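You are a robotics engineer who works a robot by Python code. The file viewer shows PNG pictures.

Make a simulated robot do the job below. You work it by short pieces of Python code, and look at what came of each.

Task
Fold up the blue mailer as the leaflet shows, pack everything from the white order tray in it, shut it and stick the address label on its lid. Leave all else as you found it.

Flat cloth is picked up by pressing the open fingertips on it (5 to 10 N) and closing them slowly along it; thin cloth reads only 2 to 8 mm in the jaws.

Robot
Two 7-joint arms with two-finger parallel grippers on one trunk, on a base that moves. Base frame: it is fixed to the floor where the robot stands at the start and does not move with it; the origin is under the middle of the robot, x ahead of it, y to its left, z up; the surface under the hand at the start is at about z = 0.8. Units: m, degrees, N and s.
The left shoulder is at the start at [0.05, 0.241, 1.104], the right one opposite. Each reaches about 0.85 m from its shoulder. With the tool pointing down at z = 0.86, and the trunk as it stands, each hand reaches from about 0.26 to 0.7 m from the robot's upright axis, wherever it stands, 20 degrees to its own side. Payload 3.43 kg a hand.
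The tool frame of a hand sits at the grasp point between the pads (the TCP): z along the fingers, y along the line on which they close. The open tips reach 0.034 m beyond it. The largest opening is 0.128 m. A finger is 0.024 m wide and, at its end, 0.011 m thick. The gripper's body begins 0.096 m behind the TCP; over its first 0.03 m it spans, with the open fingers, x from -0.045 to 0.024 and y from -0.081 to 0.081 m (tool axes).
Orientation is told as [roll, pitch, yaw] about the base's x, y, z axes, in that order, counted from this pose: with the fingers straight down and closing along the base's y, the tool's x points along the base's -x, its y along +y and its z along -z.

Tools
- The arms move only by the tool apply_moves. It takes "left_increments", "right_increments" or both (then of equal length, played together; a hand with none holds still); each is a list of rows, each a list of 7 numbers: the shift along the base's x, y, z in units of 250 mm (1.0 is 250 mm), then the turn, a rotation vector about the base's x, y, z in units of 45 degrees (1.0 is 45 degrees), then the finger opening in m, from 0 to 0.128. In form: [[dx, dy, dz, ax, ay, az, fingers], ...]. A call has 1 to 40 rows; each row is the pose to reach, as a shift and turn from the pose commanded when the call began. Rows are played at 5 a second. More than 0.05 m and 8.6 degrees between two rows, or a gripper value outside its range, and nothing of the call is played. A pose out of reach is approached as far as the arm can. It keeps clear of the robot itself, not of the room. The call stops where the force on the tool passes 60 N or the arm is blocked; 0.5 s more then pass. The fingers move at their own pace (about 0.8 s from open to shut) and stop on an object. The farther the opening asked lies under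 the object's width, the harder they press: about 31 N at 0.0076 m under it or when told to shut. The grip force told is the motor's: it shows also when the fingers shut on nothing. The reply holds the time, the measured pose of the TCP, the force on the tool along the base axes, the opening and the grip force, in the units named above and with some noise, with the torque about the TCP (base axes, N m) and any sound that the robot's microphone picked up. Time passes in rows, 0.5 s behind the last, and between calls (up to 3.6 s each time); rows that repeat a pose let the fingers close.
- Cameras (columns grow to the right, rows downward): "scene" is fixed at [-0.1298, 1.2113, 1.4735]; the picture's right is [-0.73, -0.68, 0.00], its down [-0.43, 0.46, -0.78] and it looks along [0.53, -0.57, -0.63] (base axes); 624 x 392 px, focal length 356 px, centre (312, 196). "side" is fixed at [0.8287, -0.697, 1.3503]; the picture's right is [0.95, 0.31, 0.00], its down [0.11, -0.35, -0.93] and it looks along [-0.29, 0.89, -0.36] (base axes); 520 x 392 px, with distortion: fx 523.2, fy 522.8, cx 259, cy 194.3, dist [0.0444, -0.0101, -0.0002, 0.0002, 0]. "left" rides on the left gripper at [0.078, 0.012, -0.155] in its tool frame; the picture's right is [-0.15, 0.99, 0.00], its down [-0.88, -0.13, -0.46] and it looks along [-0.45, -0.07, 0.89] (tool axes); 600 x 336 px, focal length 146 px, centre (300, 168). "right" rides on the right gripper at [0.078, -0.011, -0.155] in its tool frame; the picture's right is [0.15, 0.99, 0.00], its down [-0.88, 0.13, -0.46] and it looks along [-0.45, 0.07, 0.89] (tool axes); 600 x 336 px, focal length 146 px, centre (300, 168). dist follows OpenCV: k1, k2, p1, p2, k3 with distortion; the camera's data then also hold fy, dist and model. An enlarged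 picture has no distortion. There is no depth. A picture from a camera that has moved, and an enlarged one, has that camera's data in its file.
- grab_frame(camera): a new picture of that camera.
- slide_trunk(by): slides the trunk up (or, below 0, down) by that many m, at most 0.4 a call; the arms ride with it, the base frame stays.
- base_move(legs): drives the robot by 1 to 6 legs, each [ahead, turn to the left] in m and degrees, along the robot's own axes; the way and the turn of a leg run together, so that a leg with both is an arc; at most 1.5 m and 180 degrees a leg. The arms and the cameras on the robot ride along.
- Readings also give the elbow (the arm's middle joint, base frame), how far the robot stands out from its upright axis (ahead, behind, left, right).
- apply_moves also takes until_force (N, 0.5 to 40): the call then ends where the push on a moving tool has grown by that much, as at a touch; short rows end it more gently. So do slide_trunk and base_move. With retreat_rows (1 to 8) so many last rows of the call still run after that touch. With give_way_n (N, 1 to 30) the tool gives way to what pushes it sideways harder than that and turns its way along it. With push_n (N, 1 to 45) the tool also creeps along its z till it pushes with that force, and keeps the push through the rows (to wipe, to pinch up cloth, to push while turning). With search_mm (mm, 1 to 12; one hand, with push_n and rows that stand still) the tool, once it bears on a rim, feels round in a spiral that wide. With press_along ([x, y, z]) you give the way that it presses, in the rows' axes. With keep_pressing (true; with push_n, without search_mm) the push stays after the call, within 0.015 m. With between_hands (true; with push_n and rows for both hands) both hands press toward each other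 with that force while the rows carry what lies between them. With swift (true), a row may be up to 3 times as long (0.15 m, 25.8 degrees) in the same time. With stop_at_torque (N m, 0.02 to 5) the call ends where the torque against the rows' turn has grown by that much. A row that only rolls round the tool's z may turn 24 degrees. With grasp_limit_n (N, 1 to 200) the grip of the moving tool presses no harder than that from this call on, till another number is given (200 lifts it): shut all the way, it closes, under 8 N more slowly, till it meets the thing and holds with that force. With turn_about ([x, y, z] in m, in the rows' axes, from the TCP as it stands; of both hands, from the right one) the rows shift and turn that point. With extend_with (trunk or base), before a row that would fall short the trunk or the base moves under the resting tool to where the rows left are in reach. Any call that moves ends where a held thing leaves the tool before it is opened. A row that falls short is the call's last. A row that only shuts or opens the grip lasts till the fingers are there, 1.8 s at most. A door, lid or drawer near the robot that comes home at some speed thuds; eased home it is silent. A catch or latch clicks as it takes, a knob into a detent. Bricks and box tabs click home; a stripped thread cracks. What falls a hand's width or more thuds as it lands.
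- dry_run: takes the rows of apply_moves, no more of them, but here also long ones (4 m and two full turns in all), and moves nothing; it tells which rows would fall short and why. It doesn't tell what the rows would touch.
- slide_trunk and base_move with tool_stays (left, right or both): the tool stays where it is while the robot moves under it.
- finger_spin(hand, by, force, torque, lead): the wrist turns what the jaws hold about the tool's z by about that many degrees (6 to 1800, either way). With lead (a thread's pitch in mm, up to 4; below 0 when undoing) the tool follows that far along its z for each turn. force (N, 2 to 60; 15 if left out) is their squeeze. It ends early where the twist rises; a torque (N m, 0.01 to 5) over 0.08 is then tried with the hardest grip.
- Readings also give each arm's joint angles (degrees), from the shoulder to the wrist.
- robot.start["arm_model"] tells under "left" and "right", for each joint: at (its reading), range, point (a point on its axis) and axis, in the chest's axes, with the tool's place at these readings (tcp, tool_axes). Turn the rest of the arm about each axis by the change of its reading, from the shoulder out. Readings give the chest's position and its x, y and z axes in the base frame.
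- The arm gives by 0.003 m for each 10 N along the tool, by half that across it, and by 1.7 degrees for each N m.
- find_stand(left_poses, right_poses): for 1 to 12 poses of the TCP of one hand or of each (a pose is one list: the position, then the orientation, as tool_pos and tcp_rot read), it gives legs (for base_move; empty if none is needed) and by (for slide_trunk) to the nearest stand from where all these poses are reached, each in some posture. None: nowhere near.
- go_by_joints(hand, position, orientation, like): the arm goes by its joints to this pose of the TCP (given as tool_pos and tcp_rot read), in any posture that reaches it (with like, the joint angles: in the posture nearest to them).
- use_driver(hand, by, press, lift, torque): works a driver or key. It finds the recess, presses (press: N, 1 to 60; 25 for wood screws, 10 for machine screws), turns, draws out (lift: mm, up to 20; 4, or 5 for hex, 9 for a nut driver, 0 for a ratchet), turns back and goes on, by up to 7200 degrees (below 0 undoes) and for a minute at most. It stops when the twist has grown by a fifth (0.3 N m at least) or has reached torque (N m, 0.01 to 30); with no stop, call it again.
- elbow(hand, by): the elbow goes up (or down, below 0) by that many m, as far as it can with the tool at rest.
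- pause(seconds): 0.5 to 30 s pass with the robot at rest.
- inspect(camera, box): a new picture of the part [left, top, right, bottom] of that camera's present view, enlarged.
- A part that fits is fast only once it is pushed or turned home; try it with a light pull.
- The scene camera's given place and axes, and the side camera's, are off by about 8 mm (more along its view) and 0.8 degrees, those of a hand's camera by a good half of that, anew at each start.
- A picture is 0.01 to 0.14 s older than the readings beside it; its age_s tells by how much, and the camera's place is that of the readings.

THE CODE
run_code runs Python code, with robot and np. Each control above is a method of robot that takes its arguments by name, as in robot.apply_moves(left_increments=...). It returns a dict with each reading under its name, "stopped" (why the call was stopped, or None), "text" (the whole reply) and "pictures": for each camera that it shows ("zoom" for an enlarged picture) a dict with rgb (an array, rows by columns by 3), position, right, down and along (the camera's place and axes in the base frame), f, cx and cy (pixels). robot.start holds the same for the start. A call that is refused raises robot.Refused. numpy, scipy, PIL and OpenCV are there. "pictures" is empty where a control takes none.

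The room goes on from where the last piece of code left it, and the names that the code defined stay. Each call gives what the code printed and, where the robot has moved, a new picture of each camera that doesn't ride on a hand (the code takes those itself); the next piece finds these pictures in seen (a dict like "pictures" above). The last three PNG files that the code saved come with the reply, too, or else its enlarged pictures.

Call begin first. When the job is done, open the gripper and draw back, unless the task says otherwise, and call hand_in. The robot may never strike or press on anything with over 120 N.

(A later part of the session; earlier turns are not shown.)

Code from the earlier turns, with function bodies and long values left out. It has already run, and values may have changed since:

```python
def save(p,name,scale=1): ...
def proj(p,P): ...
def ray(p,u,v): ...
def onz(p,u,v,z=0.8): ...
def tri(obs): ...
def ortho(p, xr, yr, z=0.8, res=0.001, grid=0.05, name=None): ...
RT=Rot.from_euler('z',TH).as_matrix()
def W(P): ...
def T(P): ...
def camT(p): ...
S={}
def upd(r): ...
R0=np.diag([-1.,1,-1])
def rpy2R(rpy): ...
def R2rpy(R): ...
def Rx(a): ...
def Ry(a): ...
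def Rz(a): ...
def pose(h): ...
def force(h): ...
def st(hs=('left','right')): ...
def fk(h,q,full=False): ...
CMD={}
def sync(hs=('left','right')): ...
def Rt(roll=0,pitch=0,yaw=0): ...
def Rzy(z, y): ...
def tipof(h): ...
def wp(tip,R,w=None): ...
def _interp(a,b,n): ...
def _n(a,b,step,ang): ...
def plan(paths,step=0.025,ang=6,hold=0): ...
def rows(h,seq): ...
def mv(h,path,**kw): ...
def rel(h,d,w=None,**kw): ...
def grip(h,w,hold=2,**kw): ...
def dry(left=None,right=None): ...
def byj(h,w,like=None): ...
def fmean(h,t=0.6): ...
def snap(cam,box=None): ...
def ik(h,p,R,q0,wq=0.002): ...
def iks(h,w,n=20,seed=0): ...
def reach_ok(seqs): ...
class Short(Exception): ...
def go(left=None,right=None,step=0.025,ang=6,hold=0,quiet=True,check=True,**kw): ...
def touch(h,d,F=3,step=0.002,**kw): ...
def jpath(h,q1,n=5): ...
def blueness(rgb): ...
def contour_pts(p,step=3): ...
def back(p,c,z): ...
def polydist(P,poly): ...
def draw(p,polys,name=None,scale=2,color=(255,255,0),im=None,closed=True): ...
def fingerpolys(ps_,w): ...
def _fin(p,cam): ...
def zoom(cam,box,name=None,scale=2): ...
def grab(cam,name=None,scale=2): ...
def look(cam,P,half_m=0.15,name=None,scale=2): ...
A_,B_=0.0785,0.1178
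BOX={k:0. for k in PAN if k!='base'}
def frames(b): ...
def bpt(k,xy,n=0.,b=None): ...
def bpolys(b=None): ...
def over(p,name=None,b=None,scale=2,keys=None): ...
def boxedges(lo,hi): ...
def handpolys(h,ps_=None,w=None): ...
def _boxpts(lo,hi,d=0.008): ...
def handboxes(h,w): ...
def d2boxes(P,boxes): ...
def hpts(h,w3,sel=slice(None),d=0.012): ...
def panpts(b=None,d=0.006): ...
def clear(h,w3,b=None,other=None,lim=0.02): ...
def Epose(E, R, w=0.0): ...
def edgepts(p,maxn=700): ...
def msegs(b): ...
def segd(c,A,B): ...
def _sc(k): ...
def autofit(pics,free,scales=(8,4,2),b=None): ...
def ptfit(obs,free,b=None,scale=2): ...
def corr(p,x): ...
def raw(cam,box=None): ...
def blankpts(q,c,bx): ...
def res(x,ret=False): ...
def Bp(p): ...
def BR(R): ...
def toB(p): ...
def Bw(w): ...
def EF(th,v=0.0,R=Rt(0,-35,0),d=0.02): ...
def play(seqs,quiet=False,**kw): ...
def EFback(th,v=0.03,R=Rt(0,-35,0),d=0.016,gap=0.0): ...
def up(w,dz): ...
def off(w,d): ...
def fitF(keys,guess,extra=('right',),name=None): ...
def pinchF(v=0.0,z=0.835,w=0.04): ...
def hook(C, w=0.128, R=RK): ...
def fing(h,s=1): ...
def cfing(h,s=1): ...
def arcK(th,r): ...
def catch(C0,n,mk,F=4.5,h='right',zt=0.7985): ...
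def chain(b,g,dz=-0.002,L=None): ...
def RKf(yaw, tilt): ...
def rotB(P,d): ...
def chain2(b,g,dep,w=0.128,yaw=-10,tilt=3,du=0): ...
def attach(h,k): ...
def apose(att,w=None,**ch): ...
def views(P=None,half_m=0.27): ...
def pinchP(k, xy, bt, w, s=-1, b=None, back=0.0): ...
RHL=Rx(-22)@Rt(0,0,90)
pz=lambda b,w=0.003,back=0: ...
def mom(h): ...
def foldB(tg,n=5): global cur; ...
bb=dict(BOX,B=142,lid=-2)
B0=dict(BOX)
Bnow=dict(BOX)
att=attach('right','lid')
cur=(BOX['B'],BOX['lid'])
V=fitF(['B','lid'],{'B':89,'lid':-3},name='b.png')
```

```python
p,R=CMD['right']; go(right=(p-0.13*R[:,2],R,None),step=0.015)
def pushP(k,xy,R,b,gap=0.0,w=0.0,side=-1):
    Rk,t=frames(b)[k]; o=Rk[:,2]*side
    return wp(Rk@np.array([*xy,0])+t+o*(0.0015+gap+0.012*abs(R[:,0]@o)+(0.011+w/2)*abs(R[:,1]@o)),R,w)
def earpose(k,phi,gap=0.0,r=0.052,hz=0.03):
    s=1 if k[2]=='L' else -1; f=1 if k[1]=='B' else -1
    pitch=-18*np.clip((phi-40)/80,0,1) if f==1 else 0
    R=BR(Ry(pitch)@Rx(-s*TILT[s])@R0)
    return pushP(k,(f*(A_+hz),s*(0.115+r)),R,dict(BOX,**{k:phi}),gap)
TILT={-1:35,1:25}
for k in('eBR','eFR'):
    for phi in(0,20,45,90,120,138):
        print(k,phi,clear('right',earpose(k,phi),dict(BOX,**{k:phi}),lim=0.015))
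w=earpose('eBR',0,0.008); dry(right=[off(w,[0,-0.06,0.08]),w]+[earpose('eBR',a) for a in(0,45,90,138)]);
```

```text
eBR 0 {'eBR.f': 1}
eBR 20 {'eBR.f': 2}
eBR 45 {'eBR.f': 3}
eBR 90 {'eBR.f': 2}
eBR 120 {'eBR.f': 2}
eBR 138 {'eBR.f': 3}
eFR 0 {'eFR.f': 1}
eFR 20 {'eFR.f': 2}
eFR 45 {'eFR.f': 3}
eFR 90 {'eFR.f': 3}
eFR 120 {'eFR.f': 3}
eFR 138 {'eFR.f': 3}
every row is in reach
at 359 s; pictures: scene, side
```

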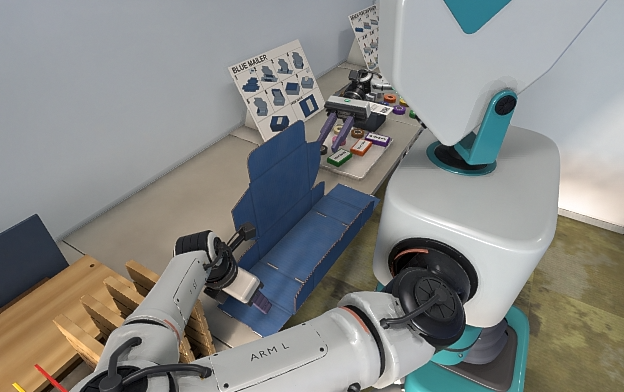

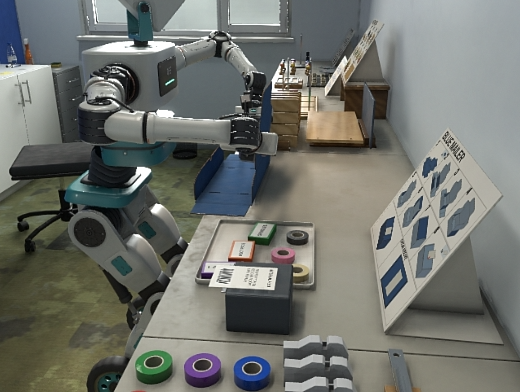

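```python
def safe(h,path,b=None,lim=0.012):
    path=path if isinstance(path,list) else [path]
    s=plan({h:path},0.015,8)[h]; out={}
    for w in s:
        for k,v in clear(h,w,b,lim=lim).items(): out[k]=min(v,out.get(k,999))
    print('min clearance',out); return out
k='eBR'; w=earpose(k,0,0.010)
path=[off(w,[0.01,-0.09,0.09]),off(w,[0.0,-0.03,0.03]),w]
safe('right',path); go(right=path,step=0.02)
go(right=[earpose(k,a) for a in range(0,137,8)],step=0.008); print(force('right').round(1),force('left').round(1))
V=fitF(['B','F',k],{k:134},name='a.png'); over(V[2],'b.png')
go(right=[earpose(k,a) for a in range(128,79,-8)]+[earpose(k,80,0.01)],step=0.01)
V=fitF(['B','F',k],{k:92}); over(V[2],'c.png');
```

```text
min clearance {'eBR.f': 11}
[1.5 0.5 1. ] [-2.1  7.6 24.5]
{'u': -0.1049, 'v': -0.0354, 'yaw': -10.5, 'B': 103.8, 'F': 114.5, 'eBR': 144.6} med mm 6.9
Traceback (most recent call last):
  File "code55", line 13, in <module>
    go(right=[earpose(k,a) for a in range(128,79,-8)]+[earpose(k,80,0.01)],step=0.01)
    ~~^^^^^^^^^^^^^^^^^^^^^^^^^^^^^^^^^^^^^^^^^^^^^^^^^^^^^^^^^^^^^^^^^^^^^^^^^^^^^^^
  File "code13", line 12, in go
    if not ok: raise Short(t)
               ^^^^^^^^^^^^^^
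Short: right hand would fall short: row 5, 6, 7, 8, 9, 10, 11, 12 (row 5: joint 4 at its end (1 is at the shoulder); short by 0.01 m and 1.0 degrees; another posture of the arm reaches the last pose; with extend_with the robot looks for a place from which the rows are in reach)
at 371 s; pictures: scene, side, a.png, b.png
```

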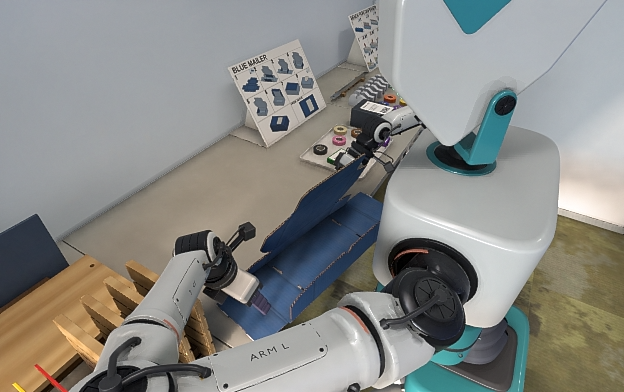

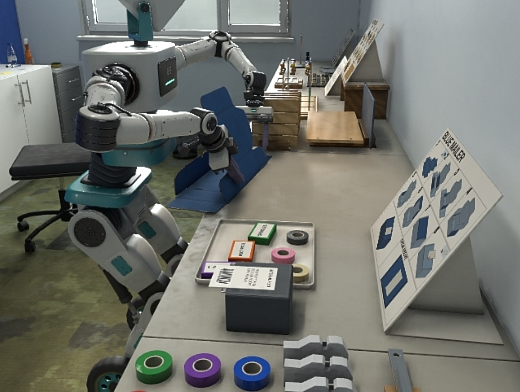

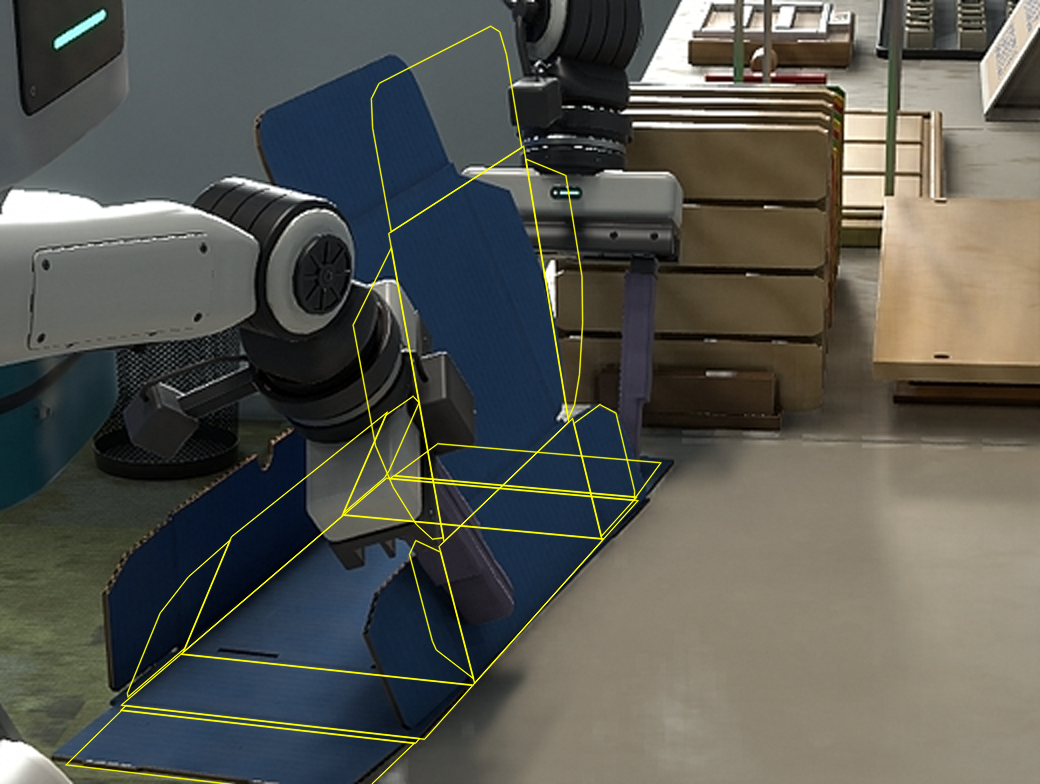

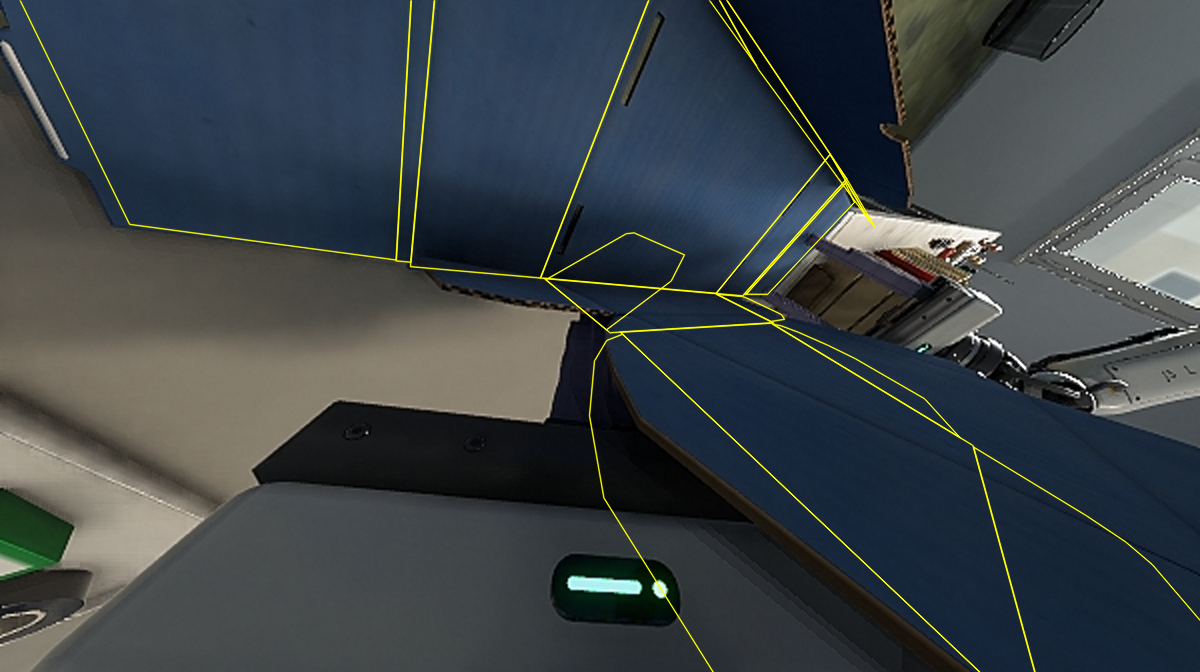

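```python
BOX.update(u=-0.0691,v=-0.0476,yaw=-2.6,B=89.7,F=89.8,eBR=0,lid=-4.6)
go(right=[earpose('eBR',a) for a in range(128,-1,-16)]+[off(earpose('eBR',0,0.01),[0,-0.03,0.03]),off(earpose('eBR',0,0.01),[0.0,-0.10,0.12])],step=0.012)
BOX.update(u=-0.105,v=-0.035,yaw=-10.5,B=92,lid=3)
V=fitF(['B','F','lid','eBR','DR'],{},name='a.png'); over(V[1],'b.png'); over(V[2],'c.png'); st()
```

```text
{'u': -0.1045, 'v': -0.0373, 'yaw': -11.5, 'B': 99.0, 'F': 90.2, 'lid': -0.3, 'eBR': 5.4, 'DR': 22.9} med mm 3.0
left tcp [-0.0424  0.1835  0.8392] tip [-0.0427  0.1708  0.8076] rpy [-0.1 21.8 88.3] F [-2.   5.6 25.3] M [ 0.18  0.29 -0.35] w 0.0701 g 0.1 q [108, 59, -123, 120, -76, 52, -40]
right tcp [ 0.0242 -0.3379  0.9803] tip [ 0.025  -0.3183  0.9525] rpy [35.1  0.1 -2.6] F [-0.2 -0.6 -0.1] M [ 0.04  0.02 -0.02] w 0.0 g 24.2 q [83, 75, -71, 90, -59, 90, -158]
at 378 s; pictures: scene, side, a.png, b.png, c.png
```

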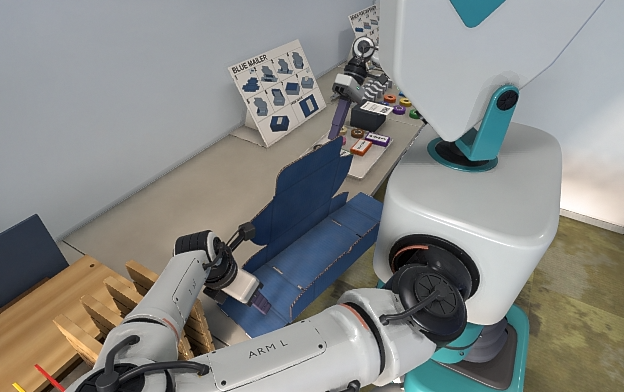

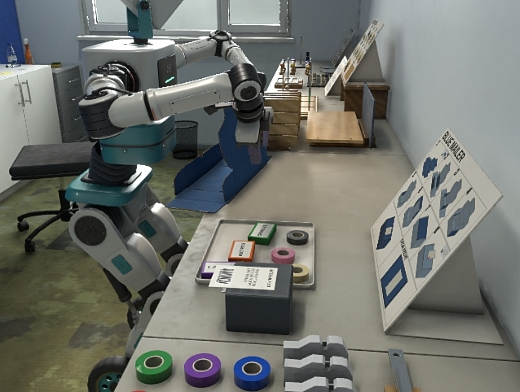

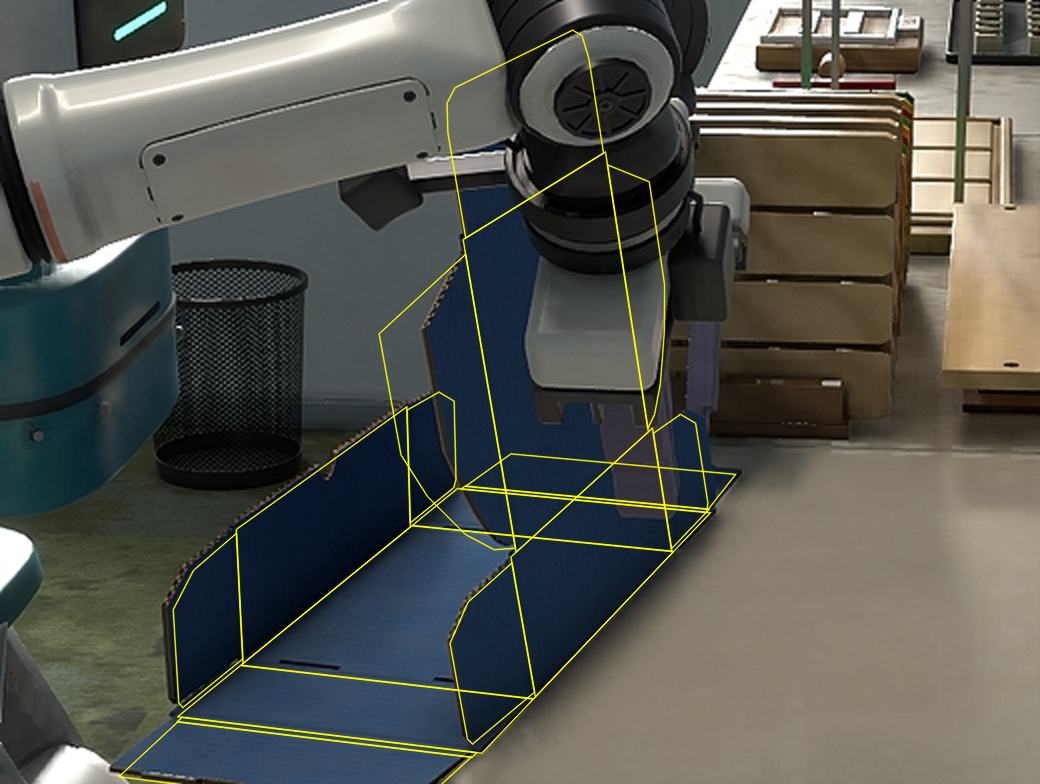

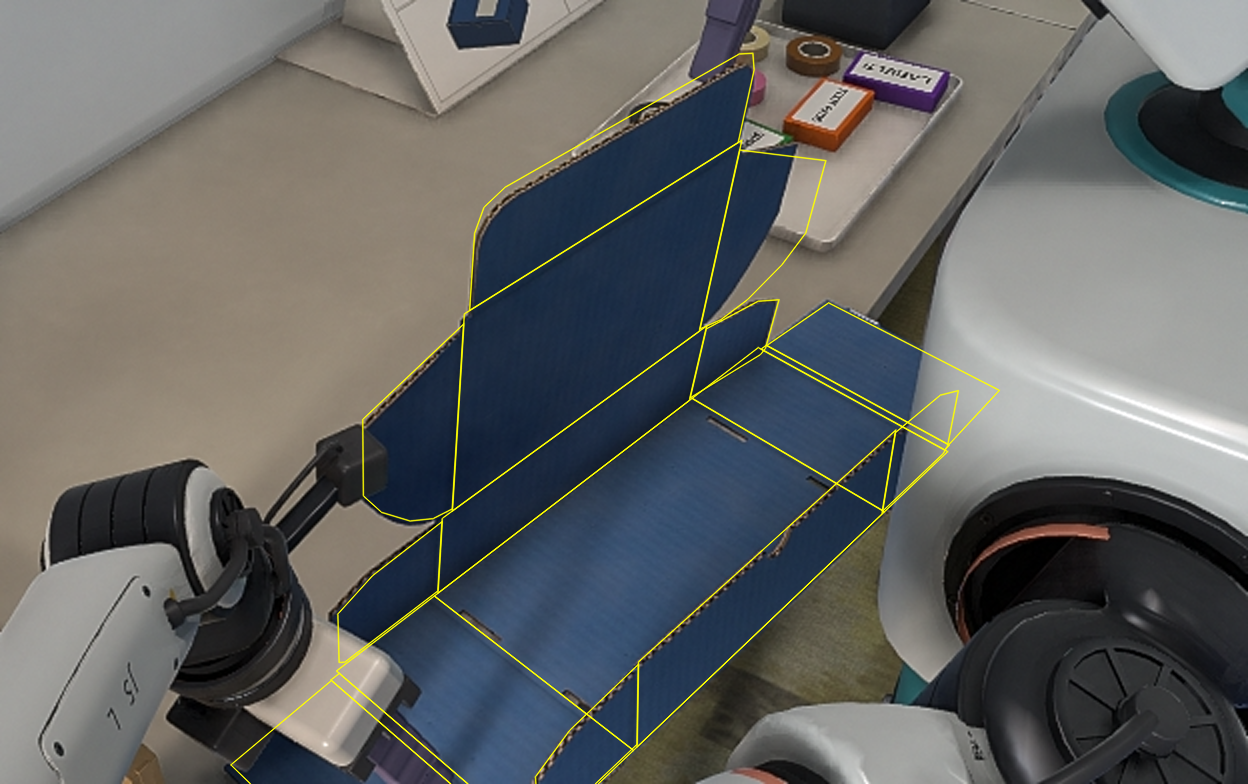

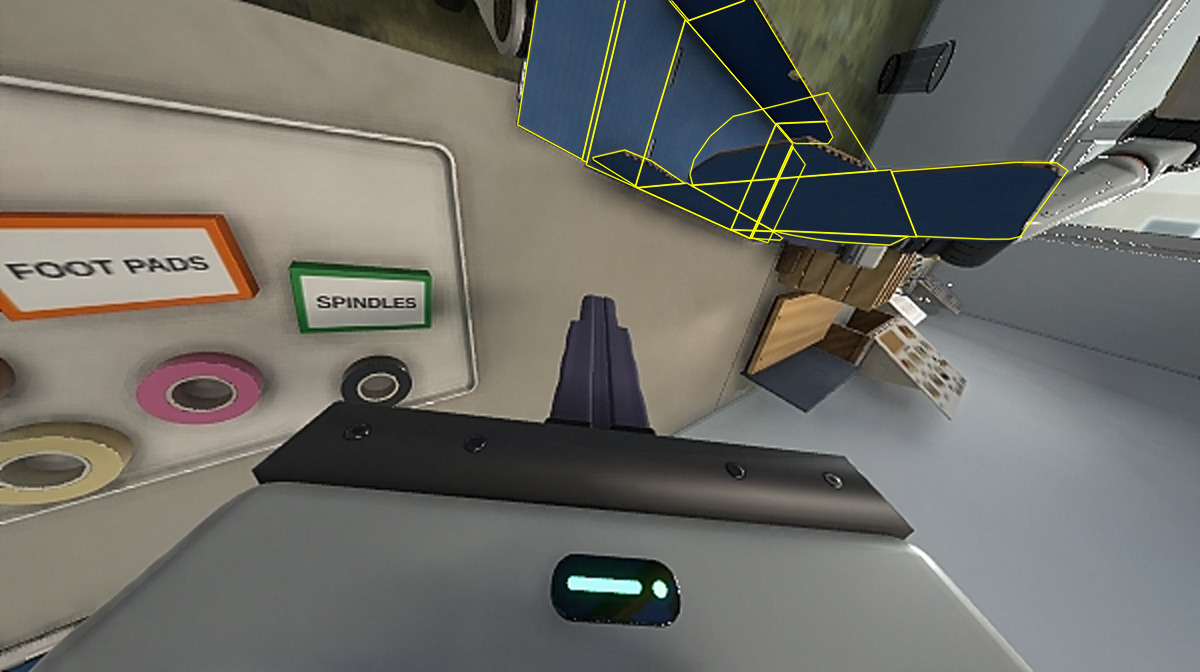

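```python
BOX.update(DR=2)
go(right=wp([0.0,-0.36,0.98],Rt(10,0,-30),0.04))
lc=CMD['left']
r=upd(robot.base_move(legs=[[-0.09,0]],tool_stays='left')); print(r['stopped']); sync(['right']); st()
print(T([*S['robot x, y, heading'][:2],0]),S['robot x, y, heading'][2])
V=fitF(['F'],{})
w=pinchF(v=-0.03); path=[wp([-0.2,-0.25,0.96],Rt(0,0,-90),0.04),up(w,0.08),w]; safe('right',path); dry(right=path);
```

```text
None
left tcp [-0.0425  0.184   0.8379] tip [-0.0427  0.1713  0.8064] rpy [-0.2 21.9 88.4] F [-0.5  4.8 19.7] M [ 0.17  0.33 -0.36] w 0.07 g 0.0 q [102, 49, -117, 99, -67, 56, -52]
right tcp [-0.0959 -0.3667  1.0149] tip [-0.0929 -0.3616  0.9814] rpy [ 10.1  -0.1 -30.2] F [0.2 1.2 0.1] M [ 0.01 -0.02 -0.01] w 0.0401 g 0.1 q [93, 74, -70, 105, -78, 103, -116]
[-0.5136253   0.00374868  0.        ] 12.2
{'u': -0.1045, 'v': -0.0354, 'yaw': -11.5, 'F': 88.9} med mm 2.3
min clearance {}
every row is in reach
at 382 s; pictures: scene, side, 658_zoom.png, 660_zoom.png
```

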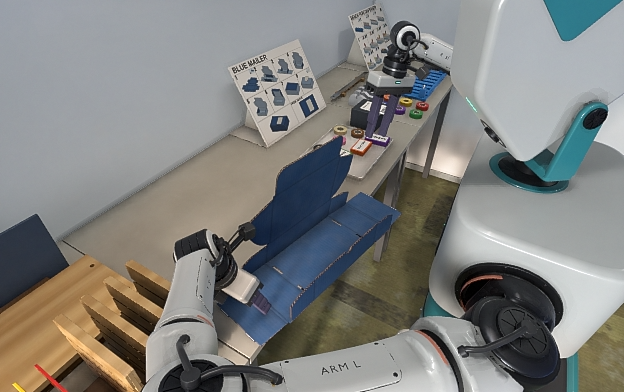

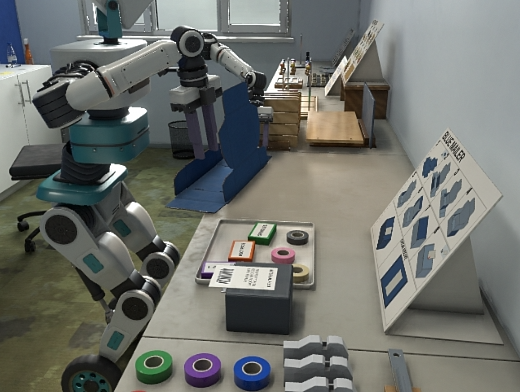

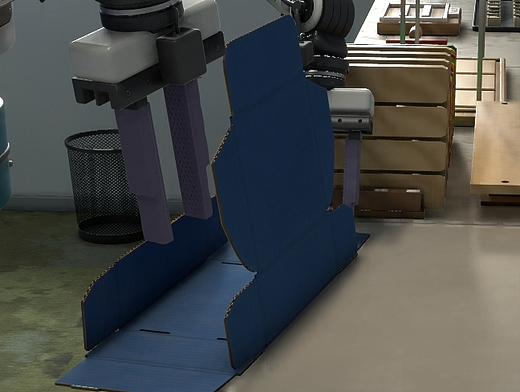

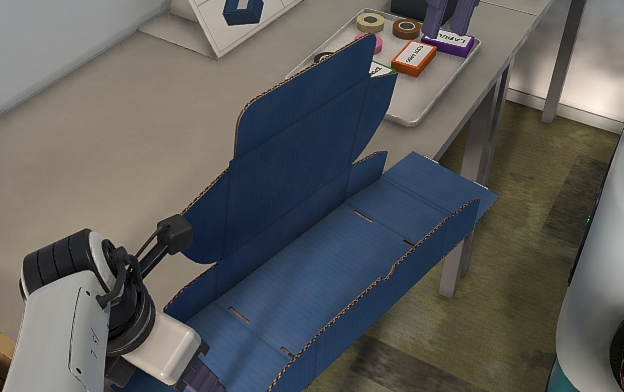

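```python
go(right=path,step=0.02); grip('right',0.0,hold=3); print(S['right_width'],force('right').round(1))
CMD['left']=pose('left'); rel('left',[0,0,0.035])
BOX.update(u=-0.05,v=-0.05,yaw=0.0)
go(right=pinchF(v=-0.03,w=0.0),step=0.006,ang=1.2,hold=2); print(force('right').round(1))
V=fitF(['F','B','lid'],{})
wl=Bw(wp([0.005,0.218,0.808],RHL,0.08)); go(left=up(wl,0.01))
touch('left',[0,0,-0.025],4); rel('left',[0,0,-0.010]); print(fmean('left'))
grip('right',0.04,hold=2); rel('right',[0,0,0.09])
V=fitF(['F','B','lid','eBR','eFR','eBL','eFL'],{},name='a.png'); over(V[1],'b.png');
```

```text
0.0023 [-0.8  0.9  0.3]
[-0.7 -0.3 -0.5]
{'u': -0.0485, 'v': -0.0473, 'yaw': -0.2, 'F': 90.3, 'B': 96.8, 'lid': 0.6} med mm 2.4
touch tip [-0.0424  0.1691  0.8081] F [0.2 0.3 0.8]
(array([-0.04279868,  0.16921114,  0.80684287]), array([-2.15789204,  2.81487156, 16.9       ]))
{'u': -0.0483, 'v': -0.0496, 'yaw': -0.1, 'F': 89.9, 'B': 96.2, 'lid': 0.1, 'eBR': 5.1, 'eFR': -2.3, 'eBL': -3.5, 'eFL': -0.5} med mm 2.4
at 401 s; pictures: scene, side, a.png, b.png
```

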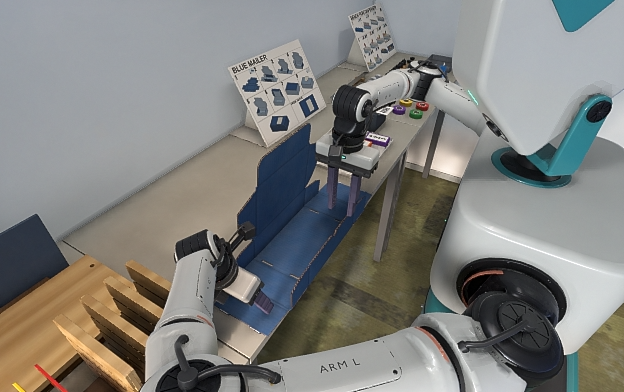

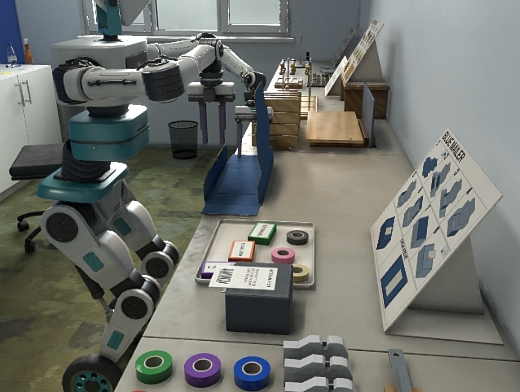

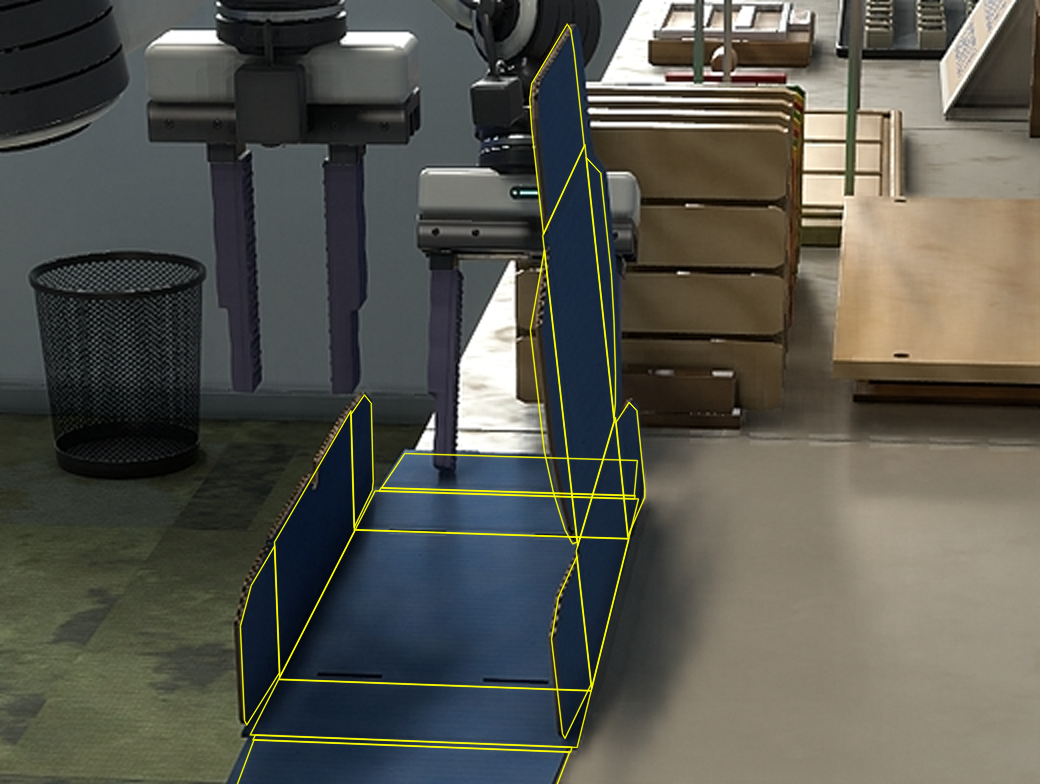

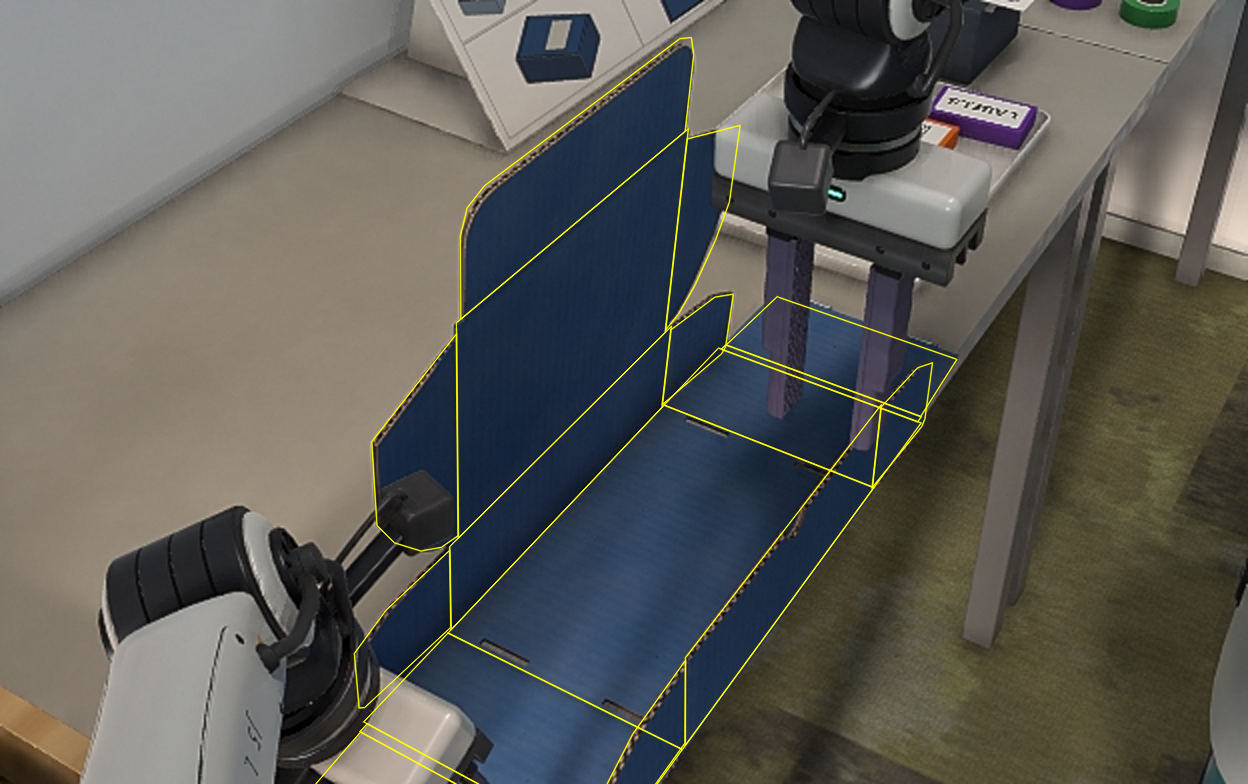

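```python
def earpinch(k,b,tilt,w=0.003,back=0.0,cam_in=True,r=0.042,hz=0.028):
    s=1 if k[2]=='L' else -1; f=1 if k[1]=='B' else -1
    Rk,t=frames(b)[k]; upv=Rk@np.array([f,0,0.]); rad=Rk@np.array([0,s,0.]); a=np.radians(tilt)
    z=-np.cos(a)*upv-np.sin(a)*rad; x=(-np.cos(a)*rad+np.sin(a)*upv)*(1 if cam_in else -1)
    R=np.stack([x,np.cross(z,x),z],1)
    return wp(Rk@np.array([f*(A_+hz),s*(0.115+r),0])+t-back*z,R,w)
def earcheck(h,k,tilt,cam_in=True,wall=86,top=138):
    wk=k[1]
    for phi in(0,30,60,90,115,top):
        bb=dict(BOX,**{k:phi,wk:wall}); w=earpinch(k,bb,tilt,cam_in=cam_in); print(phi,clear(h,w,bb,lim=0.015),R2rpy(w[1]).round())
    dry(**{h:[earpinch(k,BOX,tilt,0.03,0.09,cam_in),earpinch(k,BOX,tilt,0.03,0,cam_in)]+[earpinch(k,dict(BOX,**{k:phi,wk:wall}),tilt,cam_in=cam_in) for phi in(0,30,60,90,115,top)]})
earcheck('right','eBR',40)
earcheck('right','eFR',10)
```

```text
0 {'eBR.f': 1} [ -5.  40. -93.]
30 {'eBR.f': 1} [  -4.   38. -123.]
60 {'eBR.f': 1} [  -2.   37. -152.]
90 {'eBR.f': 1} [  0.  36. 180.]
115 {'eBR.f': 1} [  2.  36. 156.]
138 {'B.f': 13, 'eBR.f': 1} [  4.  37. 134.]
every row is in reach
0 {'eFR.f': 1} [  4.  10. -89.]
30 {'eFR.f': 1} [  3.   8. -60.]
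60 {'eFR.f': 1} [  2.   7. -30.]
90 {'eFR.f': 1} [ 0.  6. -0.]
115 {'tuck.BODY': 13, 'eFR.f': 1} [-2.  6. 25.]
138 {'F.f': 11, 'eFR.f': 1} [-3.  7. 47.]
every row is in reach
at 401 s; pictures: scene, side
```

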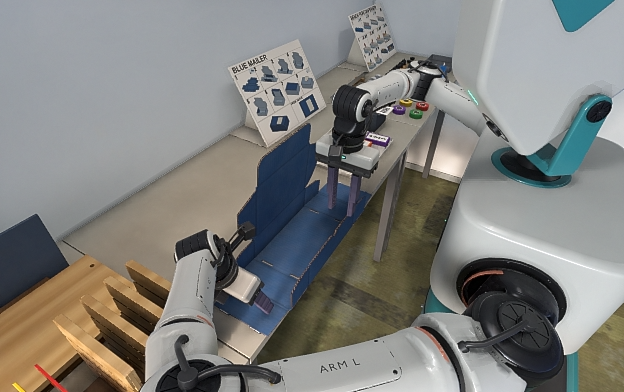

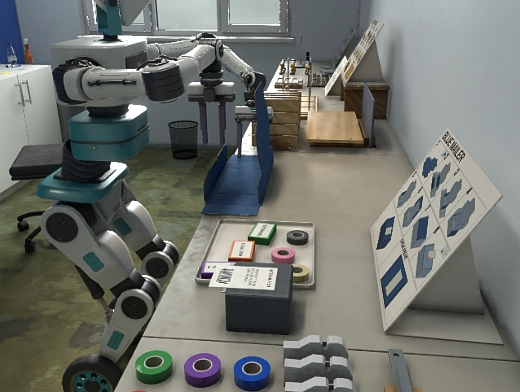

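```python
k='eBR'; h='right'; tl=40
w=earpinch(k,BOX,tl,0.03,0.0); w1=earpinch(k,BOX,tl,0.03,0.07)
path=[wp([-0.12,-0.28,0.93],Rt(0,0,-90),0.03),w1,w]; safe(h,path); go(right=path,step=0.018)
grip(h,0.0,hold=3); print(S['right_width'],force(h).round(1),mom(h))
def earto(h,k,tl,w0,p0,w1,p1,cam_in=True):
    n=max(2,int(abs(p1-p0)/6)); wk=k[1]
    mv(h,[earpinch(k,dict(BOX,**{k:p,wk:ww}),tl,0.0,cam_in=cam_in) for p,ww in zip(np.linspace(p0,p1,n+1)[1:],np.linspace(w0,w1,n+1)[1:])],step=0.008,ang=4)
    print(k,p1,w1,force(h).round(1),mom(h),S[h+'_width'])
earto(h,k,tl,BOX['B'],BOX[k],86,3)
earto(h,k,tl,86,3,86,45)
B0=dict(BOX); V=fitF(['B','lid',k],{'B':86,k:45},name='a.png'); over(V[1],'b.png');
```

```text
min clearance {}
0.002 [-0.2  0.1 -0.5] [0.01 0.07 0.06]
eBR 3 86 [-1.3 -3.1  2.6] [0.08 0.04 0.03] 0.002
eBR 45 86 [ 0.3 -3.8  2.4] [-0.12 -0.17 -0.1 ] 0.002
{'u': -0.0463, 'v': -0.0512, 'yaw': -0.0, 'B': 88.2, 'lid': -0.8, 'eBR': 48.0} med mm 2.0
at 412 s; pictures: scene, side, a.png, b.png
```

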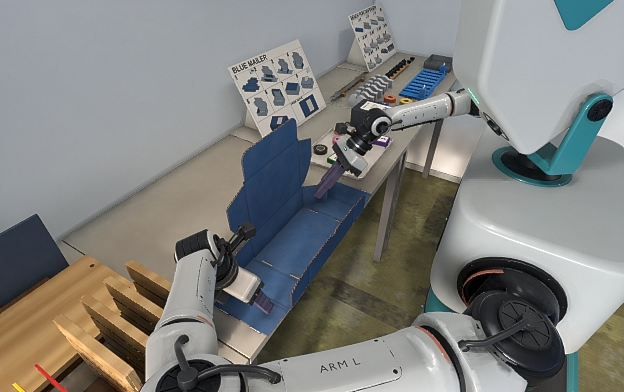

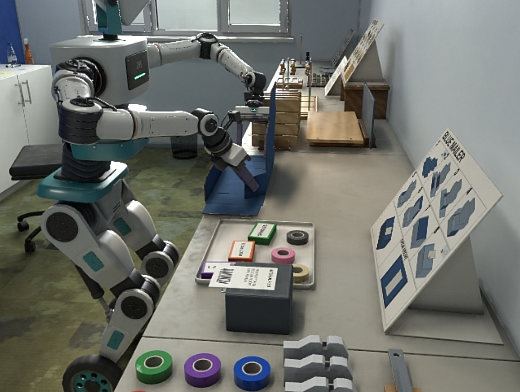

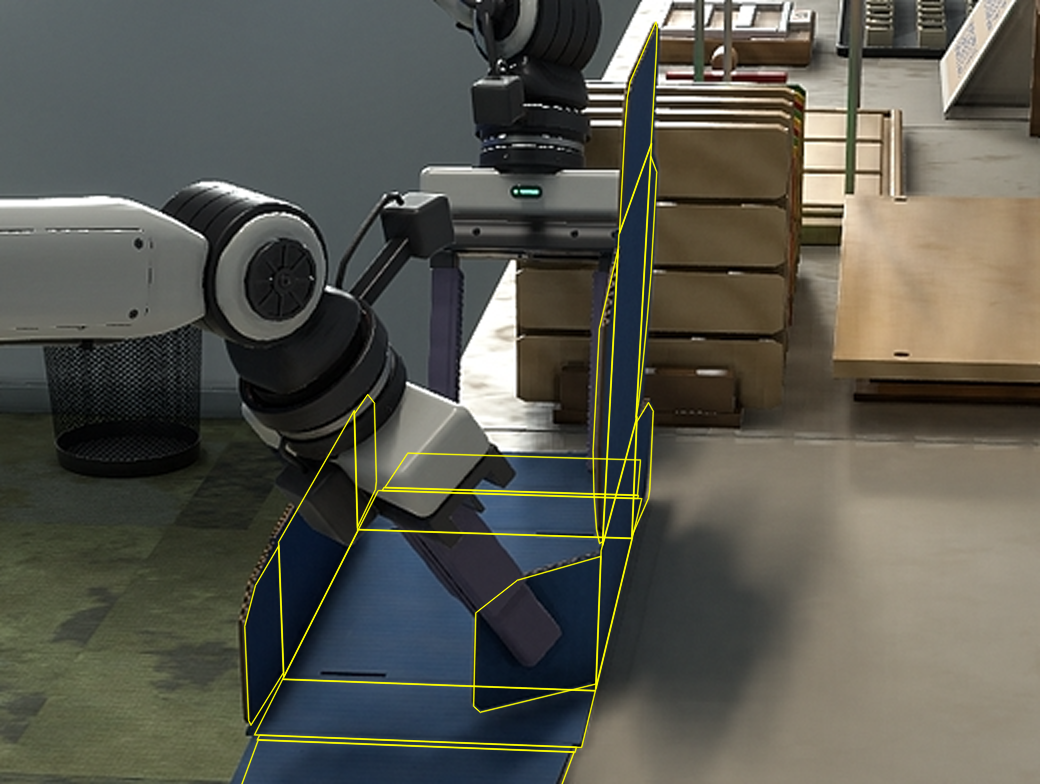

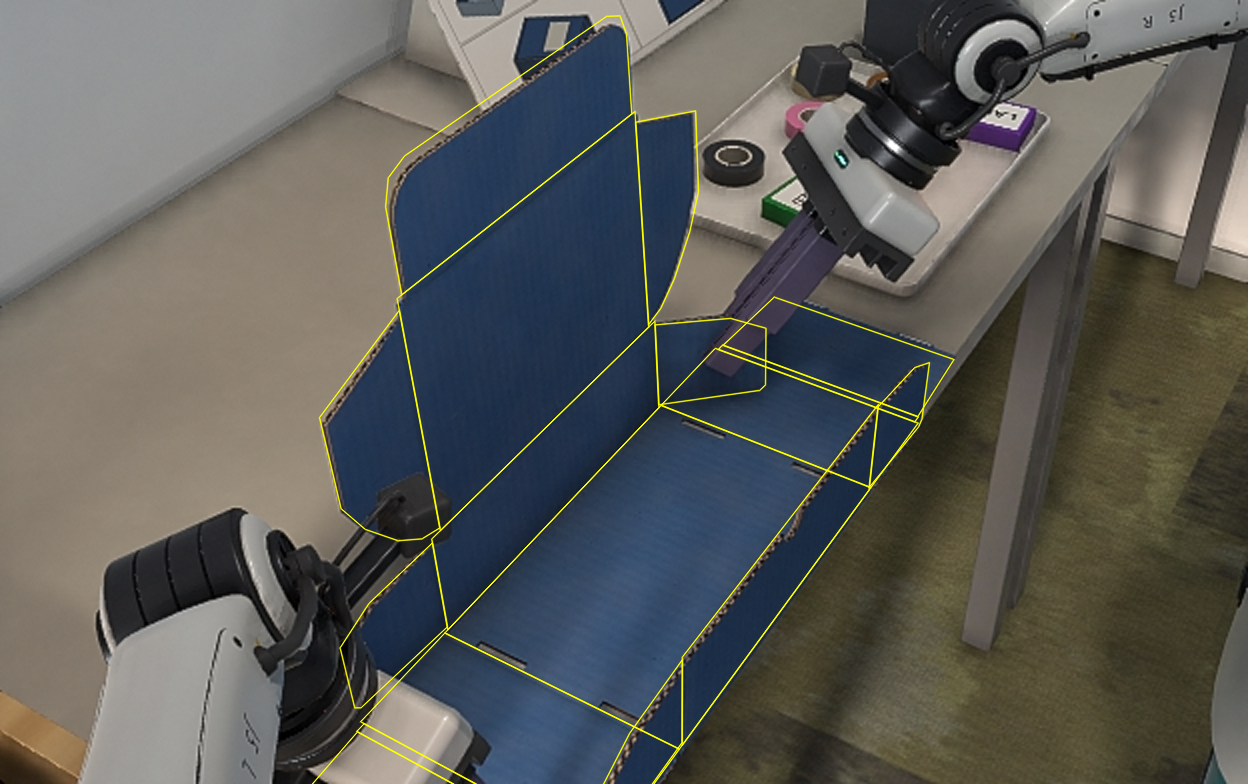

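```python
BOX.update(B0); BOX.update(v=-0.0506)
earto(h,k,tl,86,45,86,92); earto(h,k,tl,86,92,86,138); upd(robot.pause(seconds=1.0))
earto(h,k,tl,86,138,87,92)
grip(h,0.022,hold=3)
mv(h,earpinch(k,dict(BOX,**{k:92,'B':87}),tl,0.022,0.07),step=0.012)
V=fitF(['B','lid',k],{'B':88,k:92},name='a.png'); over(V[1],'b.png'); over(V[2],'c.png');
```

```text
eBR 92 86 [ 0.5 -3.2  1.2] [-0.17 -0.17 -0.14] 0.0021
eBR 138 86 [ 0.7 -5.6  3.9] [-0.09 -0.22 -0.13] 0.002
eBR 92 87 [-0.3 -4.   3. ] [-0.09 -0.28 -0.28] 0.002
{'u': -0.0485, 'v': -0.0503, 'yaw': 0.2, 'B': 89.6, 'lid': -0.2, 'eBR': 94.9} med mm 1.9
at 427 s; pictures: scene, side, a.png, b.png, c.png
```

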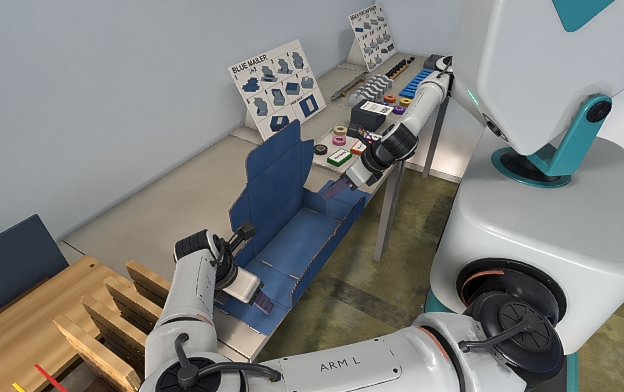

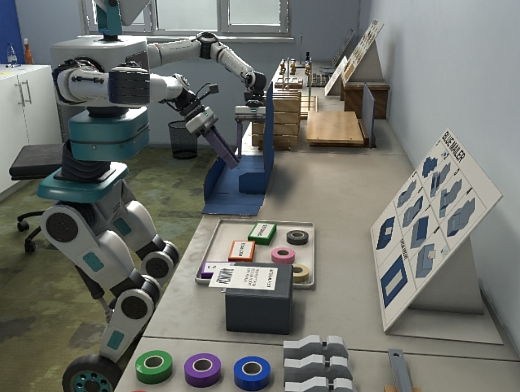

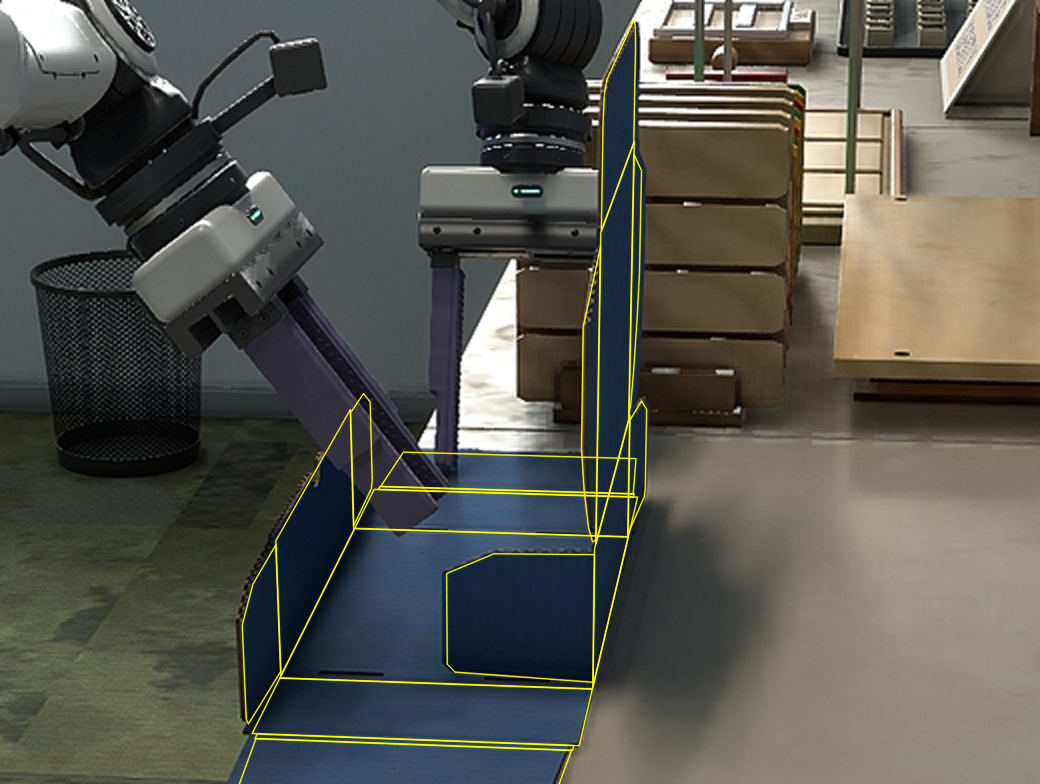

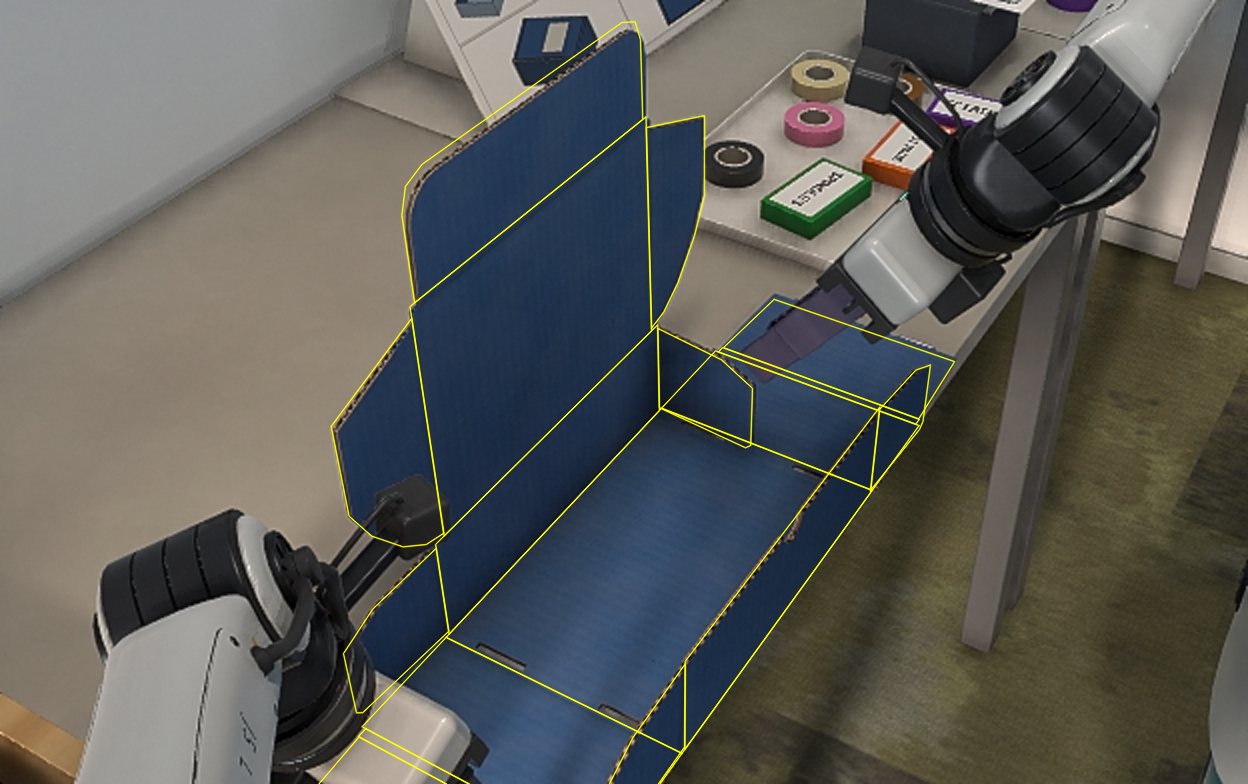

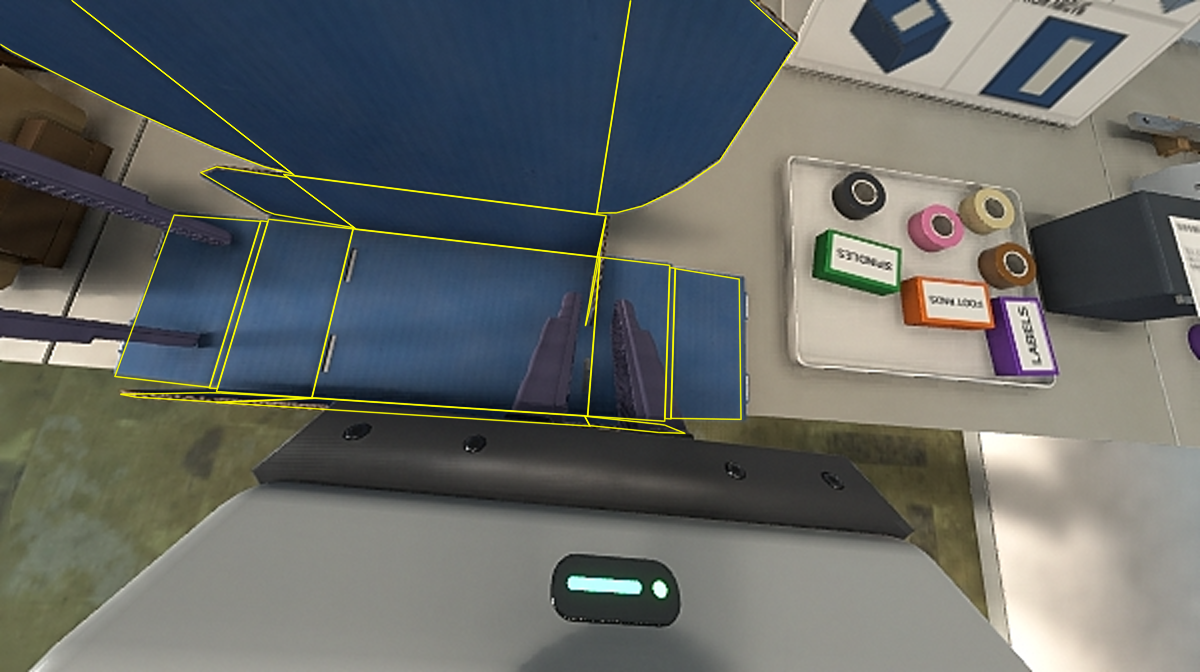

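```python
def doear(h,k,tl,via,cam_in=True,wall=86,top=138,fin=91,wfin=87):
    w=earpinch(k,BOX,tl,0.03,0.0,cam_in); w1=earpinch(k,BOX,tl,0.03,0.07,cam_in)
    path=via+[w1,w]; o=safe(h,path)
    assert all(v>=5 for v in o.values()),o
    ok,t=reach_ok(plan({h:path+[earpinch(k,dict(BOX,**{k:p,k[1]:wall}),tl,0.0,cam_in=cam_in) for p in range(0,top+1,23)]})); assert ok,t
    mv(h,path,step=0.02); grip(h,0.0,hold=3); print(S[h+'_width'],force(h).round(1),mom(h))
    assert S[h+'_width']>0.001
    earto(h,k,tl,BOX[k[1]],BOX[k],wall,3,cam_in); earto(h,k,tl,wall,3,wall,92,cam_in); assert np.linalg.norm(force(h))<12
    earto(h,k,tl,wall,92,wall,top,cam_in); upd(robot.pause(seconds=1.0)); earto(h,k,tl,wall,top,wfin,fin,cam_in)
    grip(h,0.022,hold=3); mv(h,earpinch(k,dict(BOX,**{k:fin,k[1]:wfin}),tl,0.022,0.07,cam_in),step=0.012)
    BOX.update({k:fin,k[1]:wfin+1})
doear('right','eFR',10,[wp([-0.10,-0.22,0.92],Rt(0,10,-140),0.03)])
V=fitF(['B','F','eFR','eBR'],{},name='a.png'); over(V[1],'b.png'); over(V[2],'c.png');
```

```text
min clearance {}
Traceback (most recent call last):
  File "code62", line 13, in <module>
    doear('right','eFR',10,[wp([-0.10,-0.22,0.92],Rt(0,10,-140),0.03)])
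    ~~~~~^^^^^^^^^^^^^^^^^^^^^^^^^^^^^^^^^^^^^^^^^^^^^^^^^^^^^^^^^^^^^^
  File "code62", line 6, in doear
    ok,t=reach_ok(plan({h:path+[earpinch(k,dict(BOX,**{k:p,k[1]:wall}),tl,0.0,cam_in=cam_in) for p in range(0,top+1,23)]})); assert ok,t
                                                                                                                                    ^^
AssertionError: right hand would fall short: row 33, 34, 35, 36, 37, 38, 39, 40 (row 33: joint 6, 7 at its end (1 is at the shoulder); short by 0.003 m and 85.0 degrees; another posture of the arm reaches the last pose; with extend_with the robot looks for a place from which the rows are in reach)
at 427 s; pictures: scene, side
```

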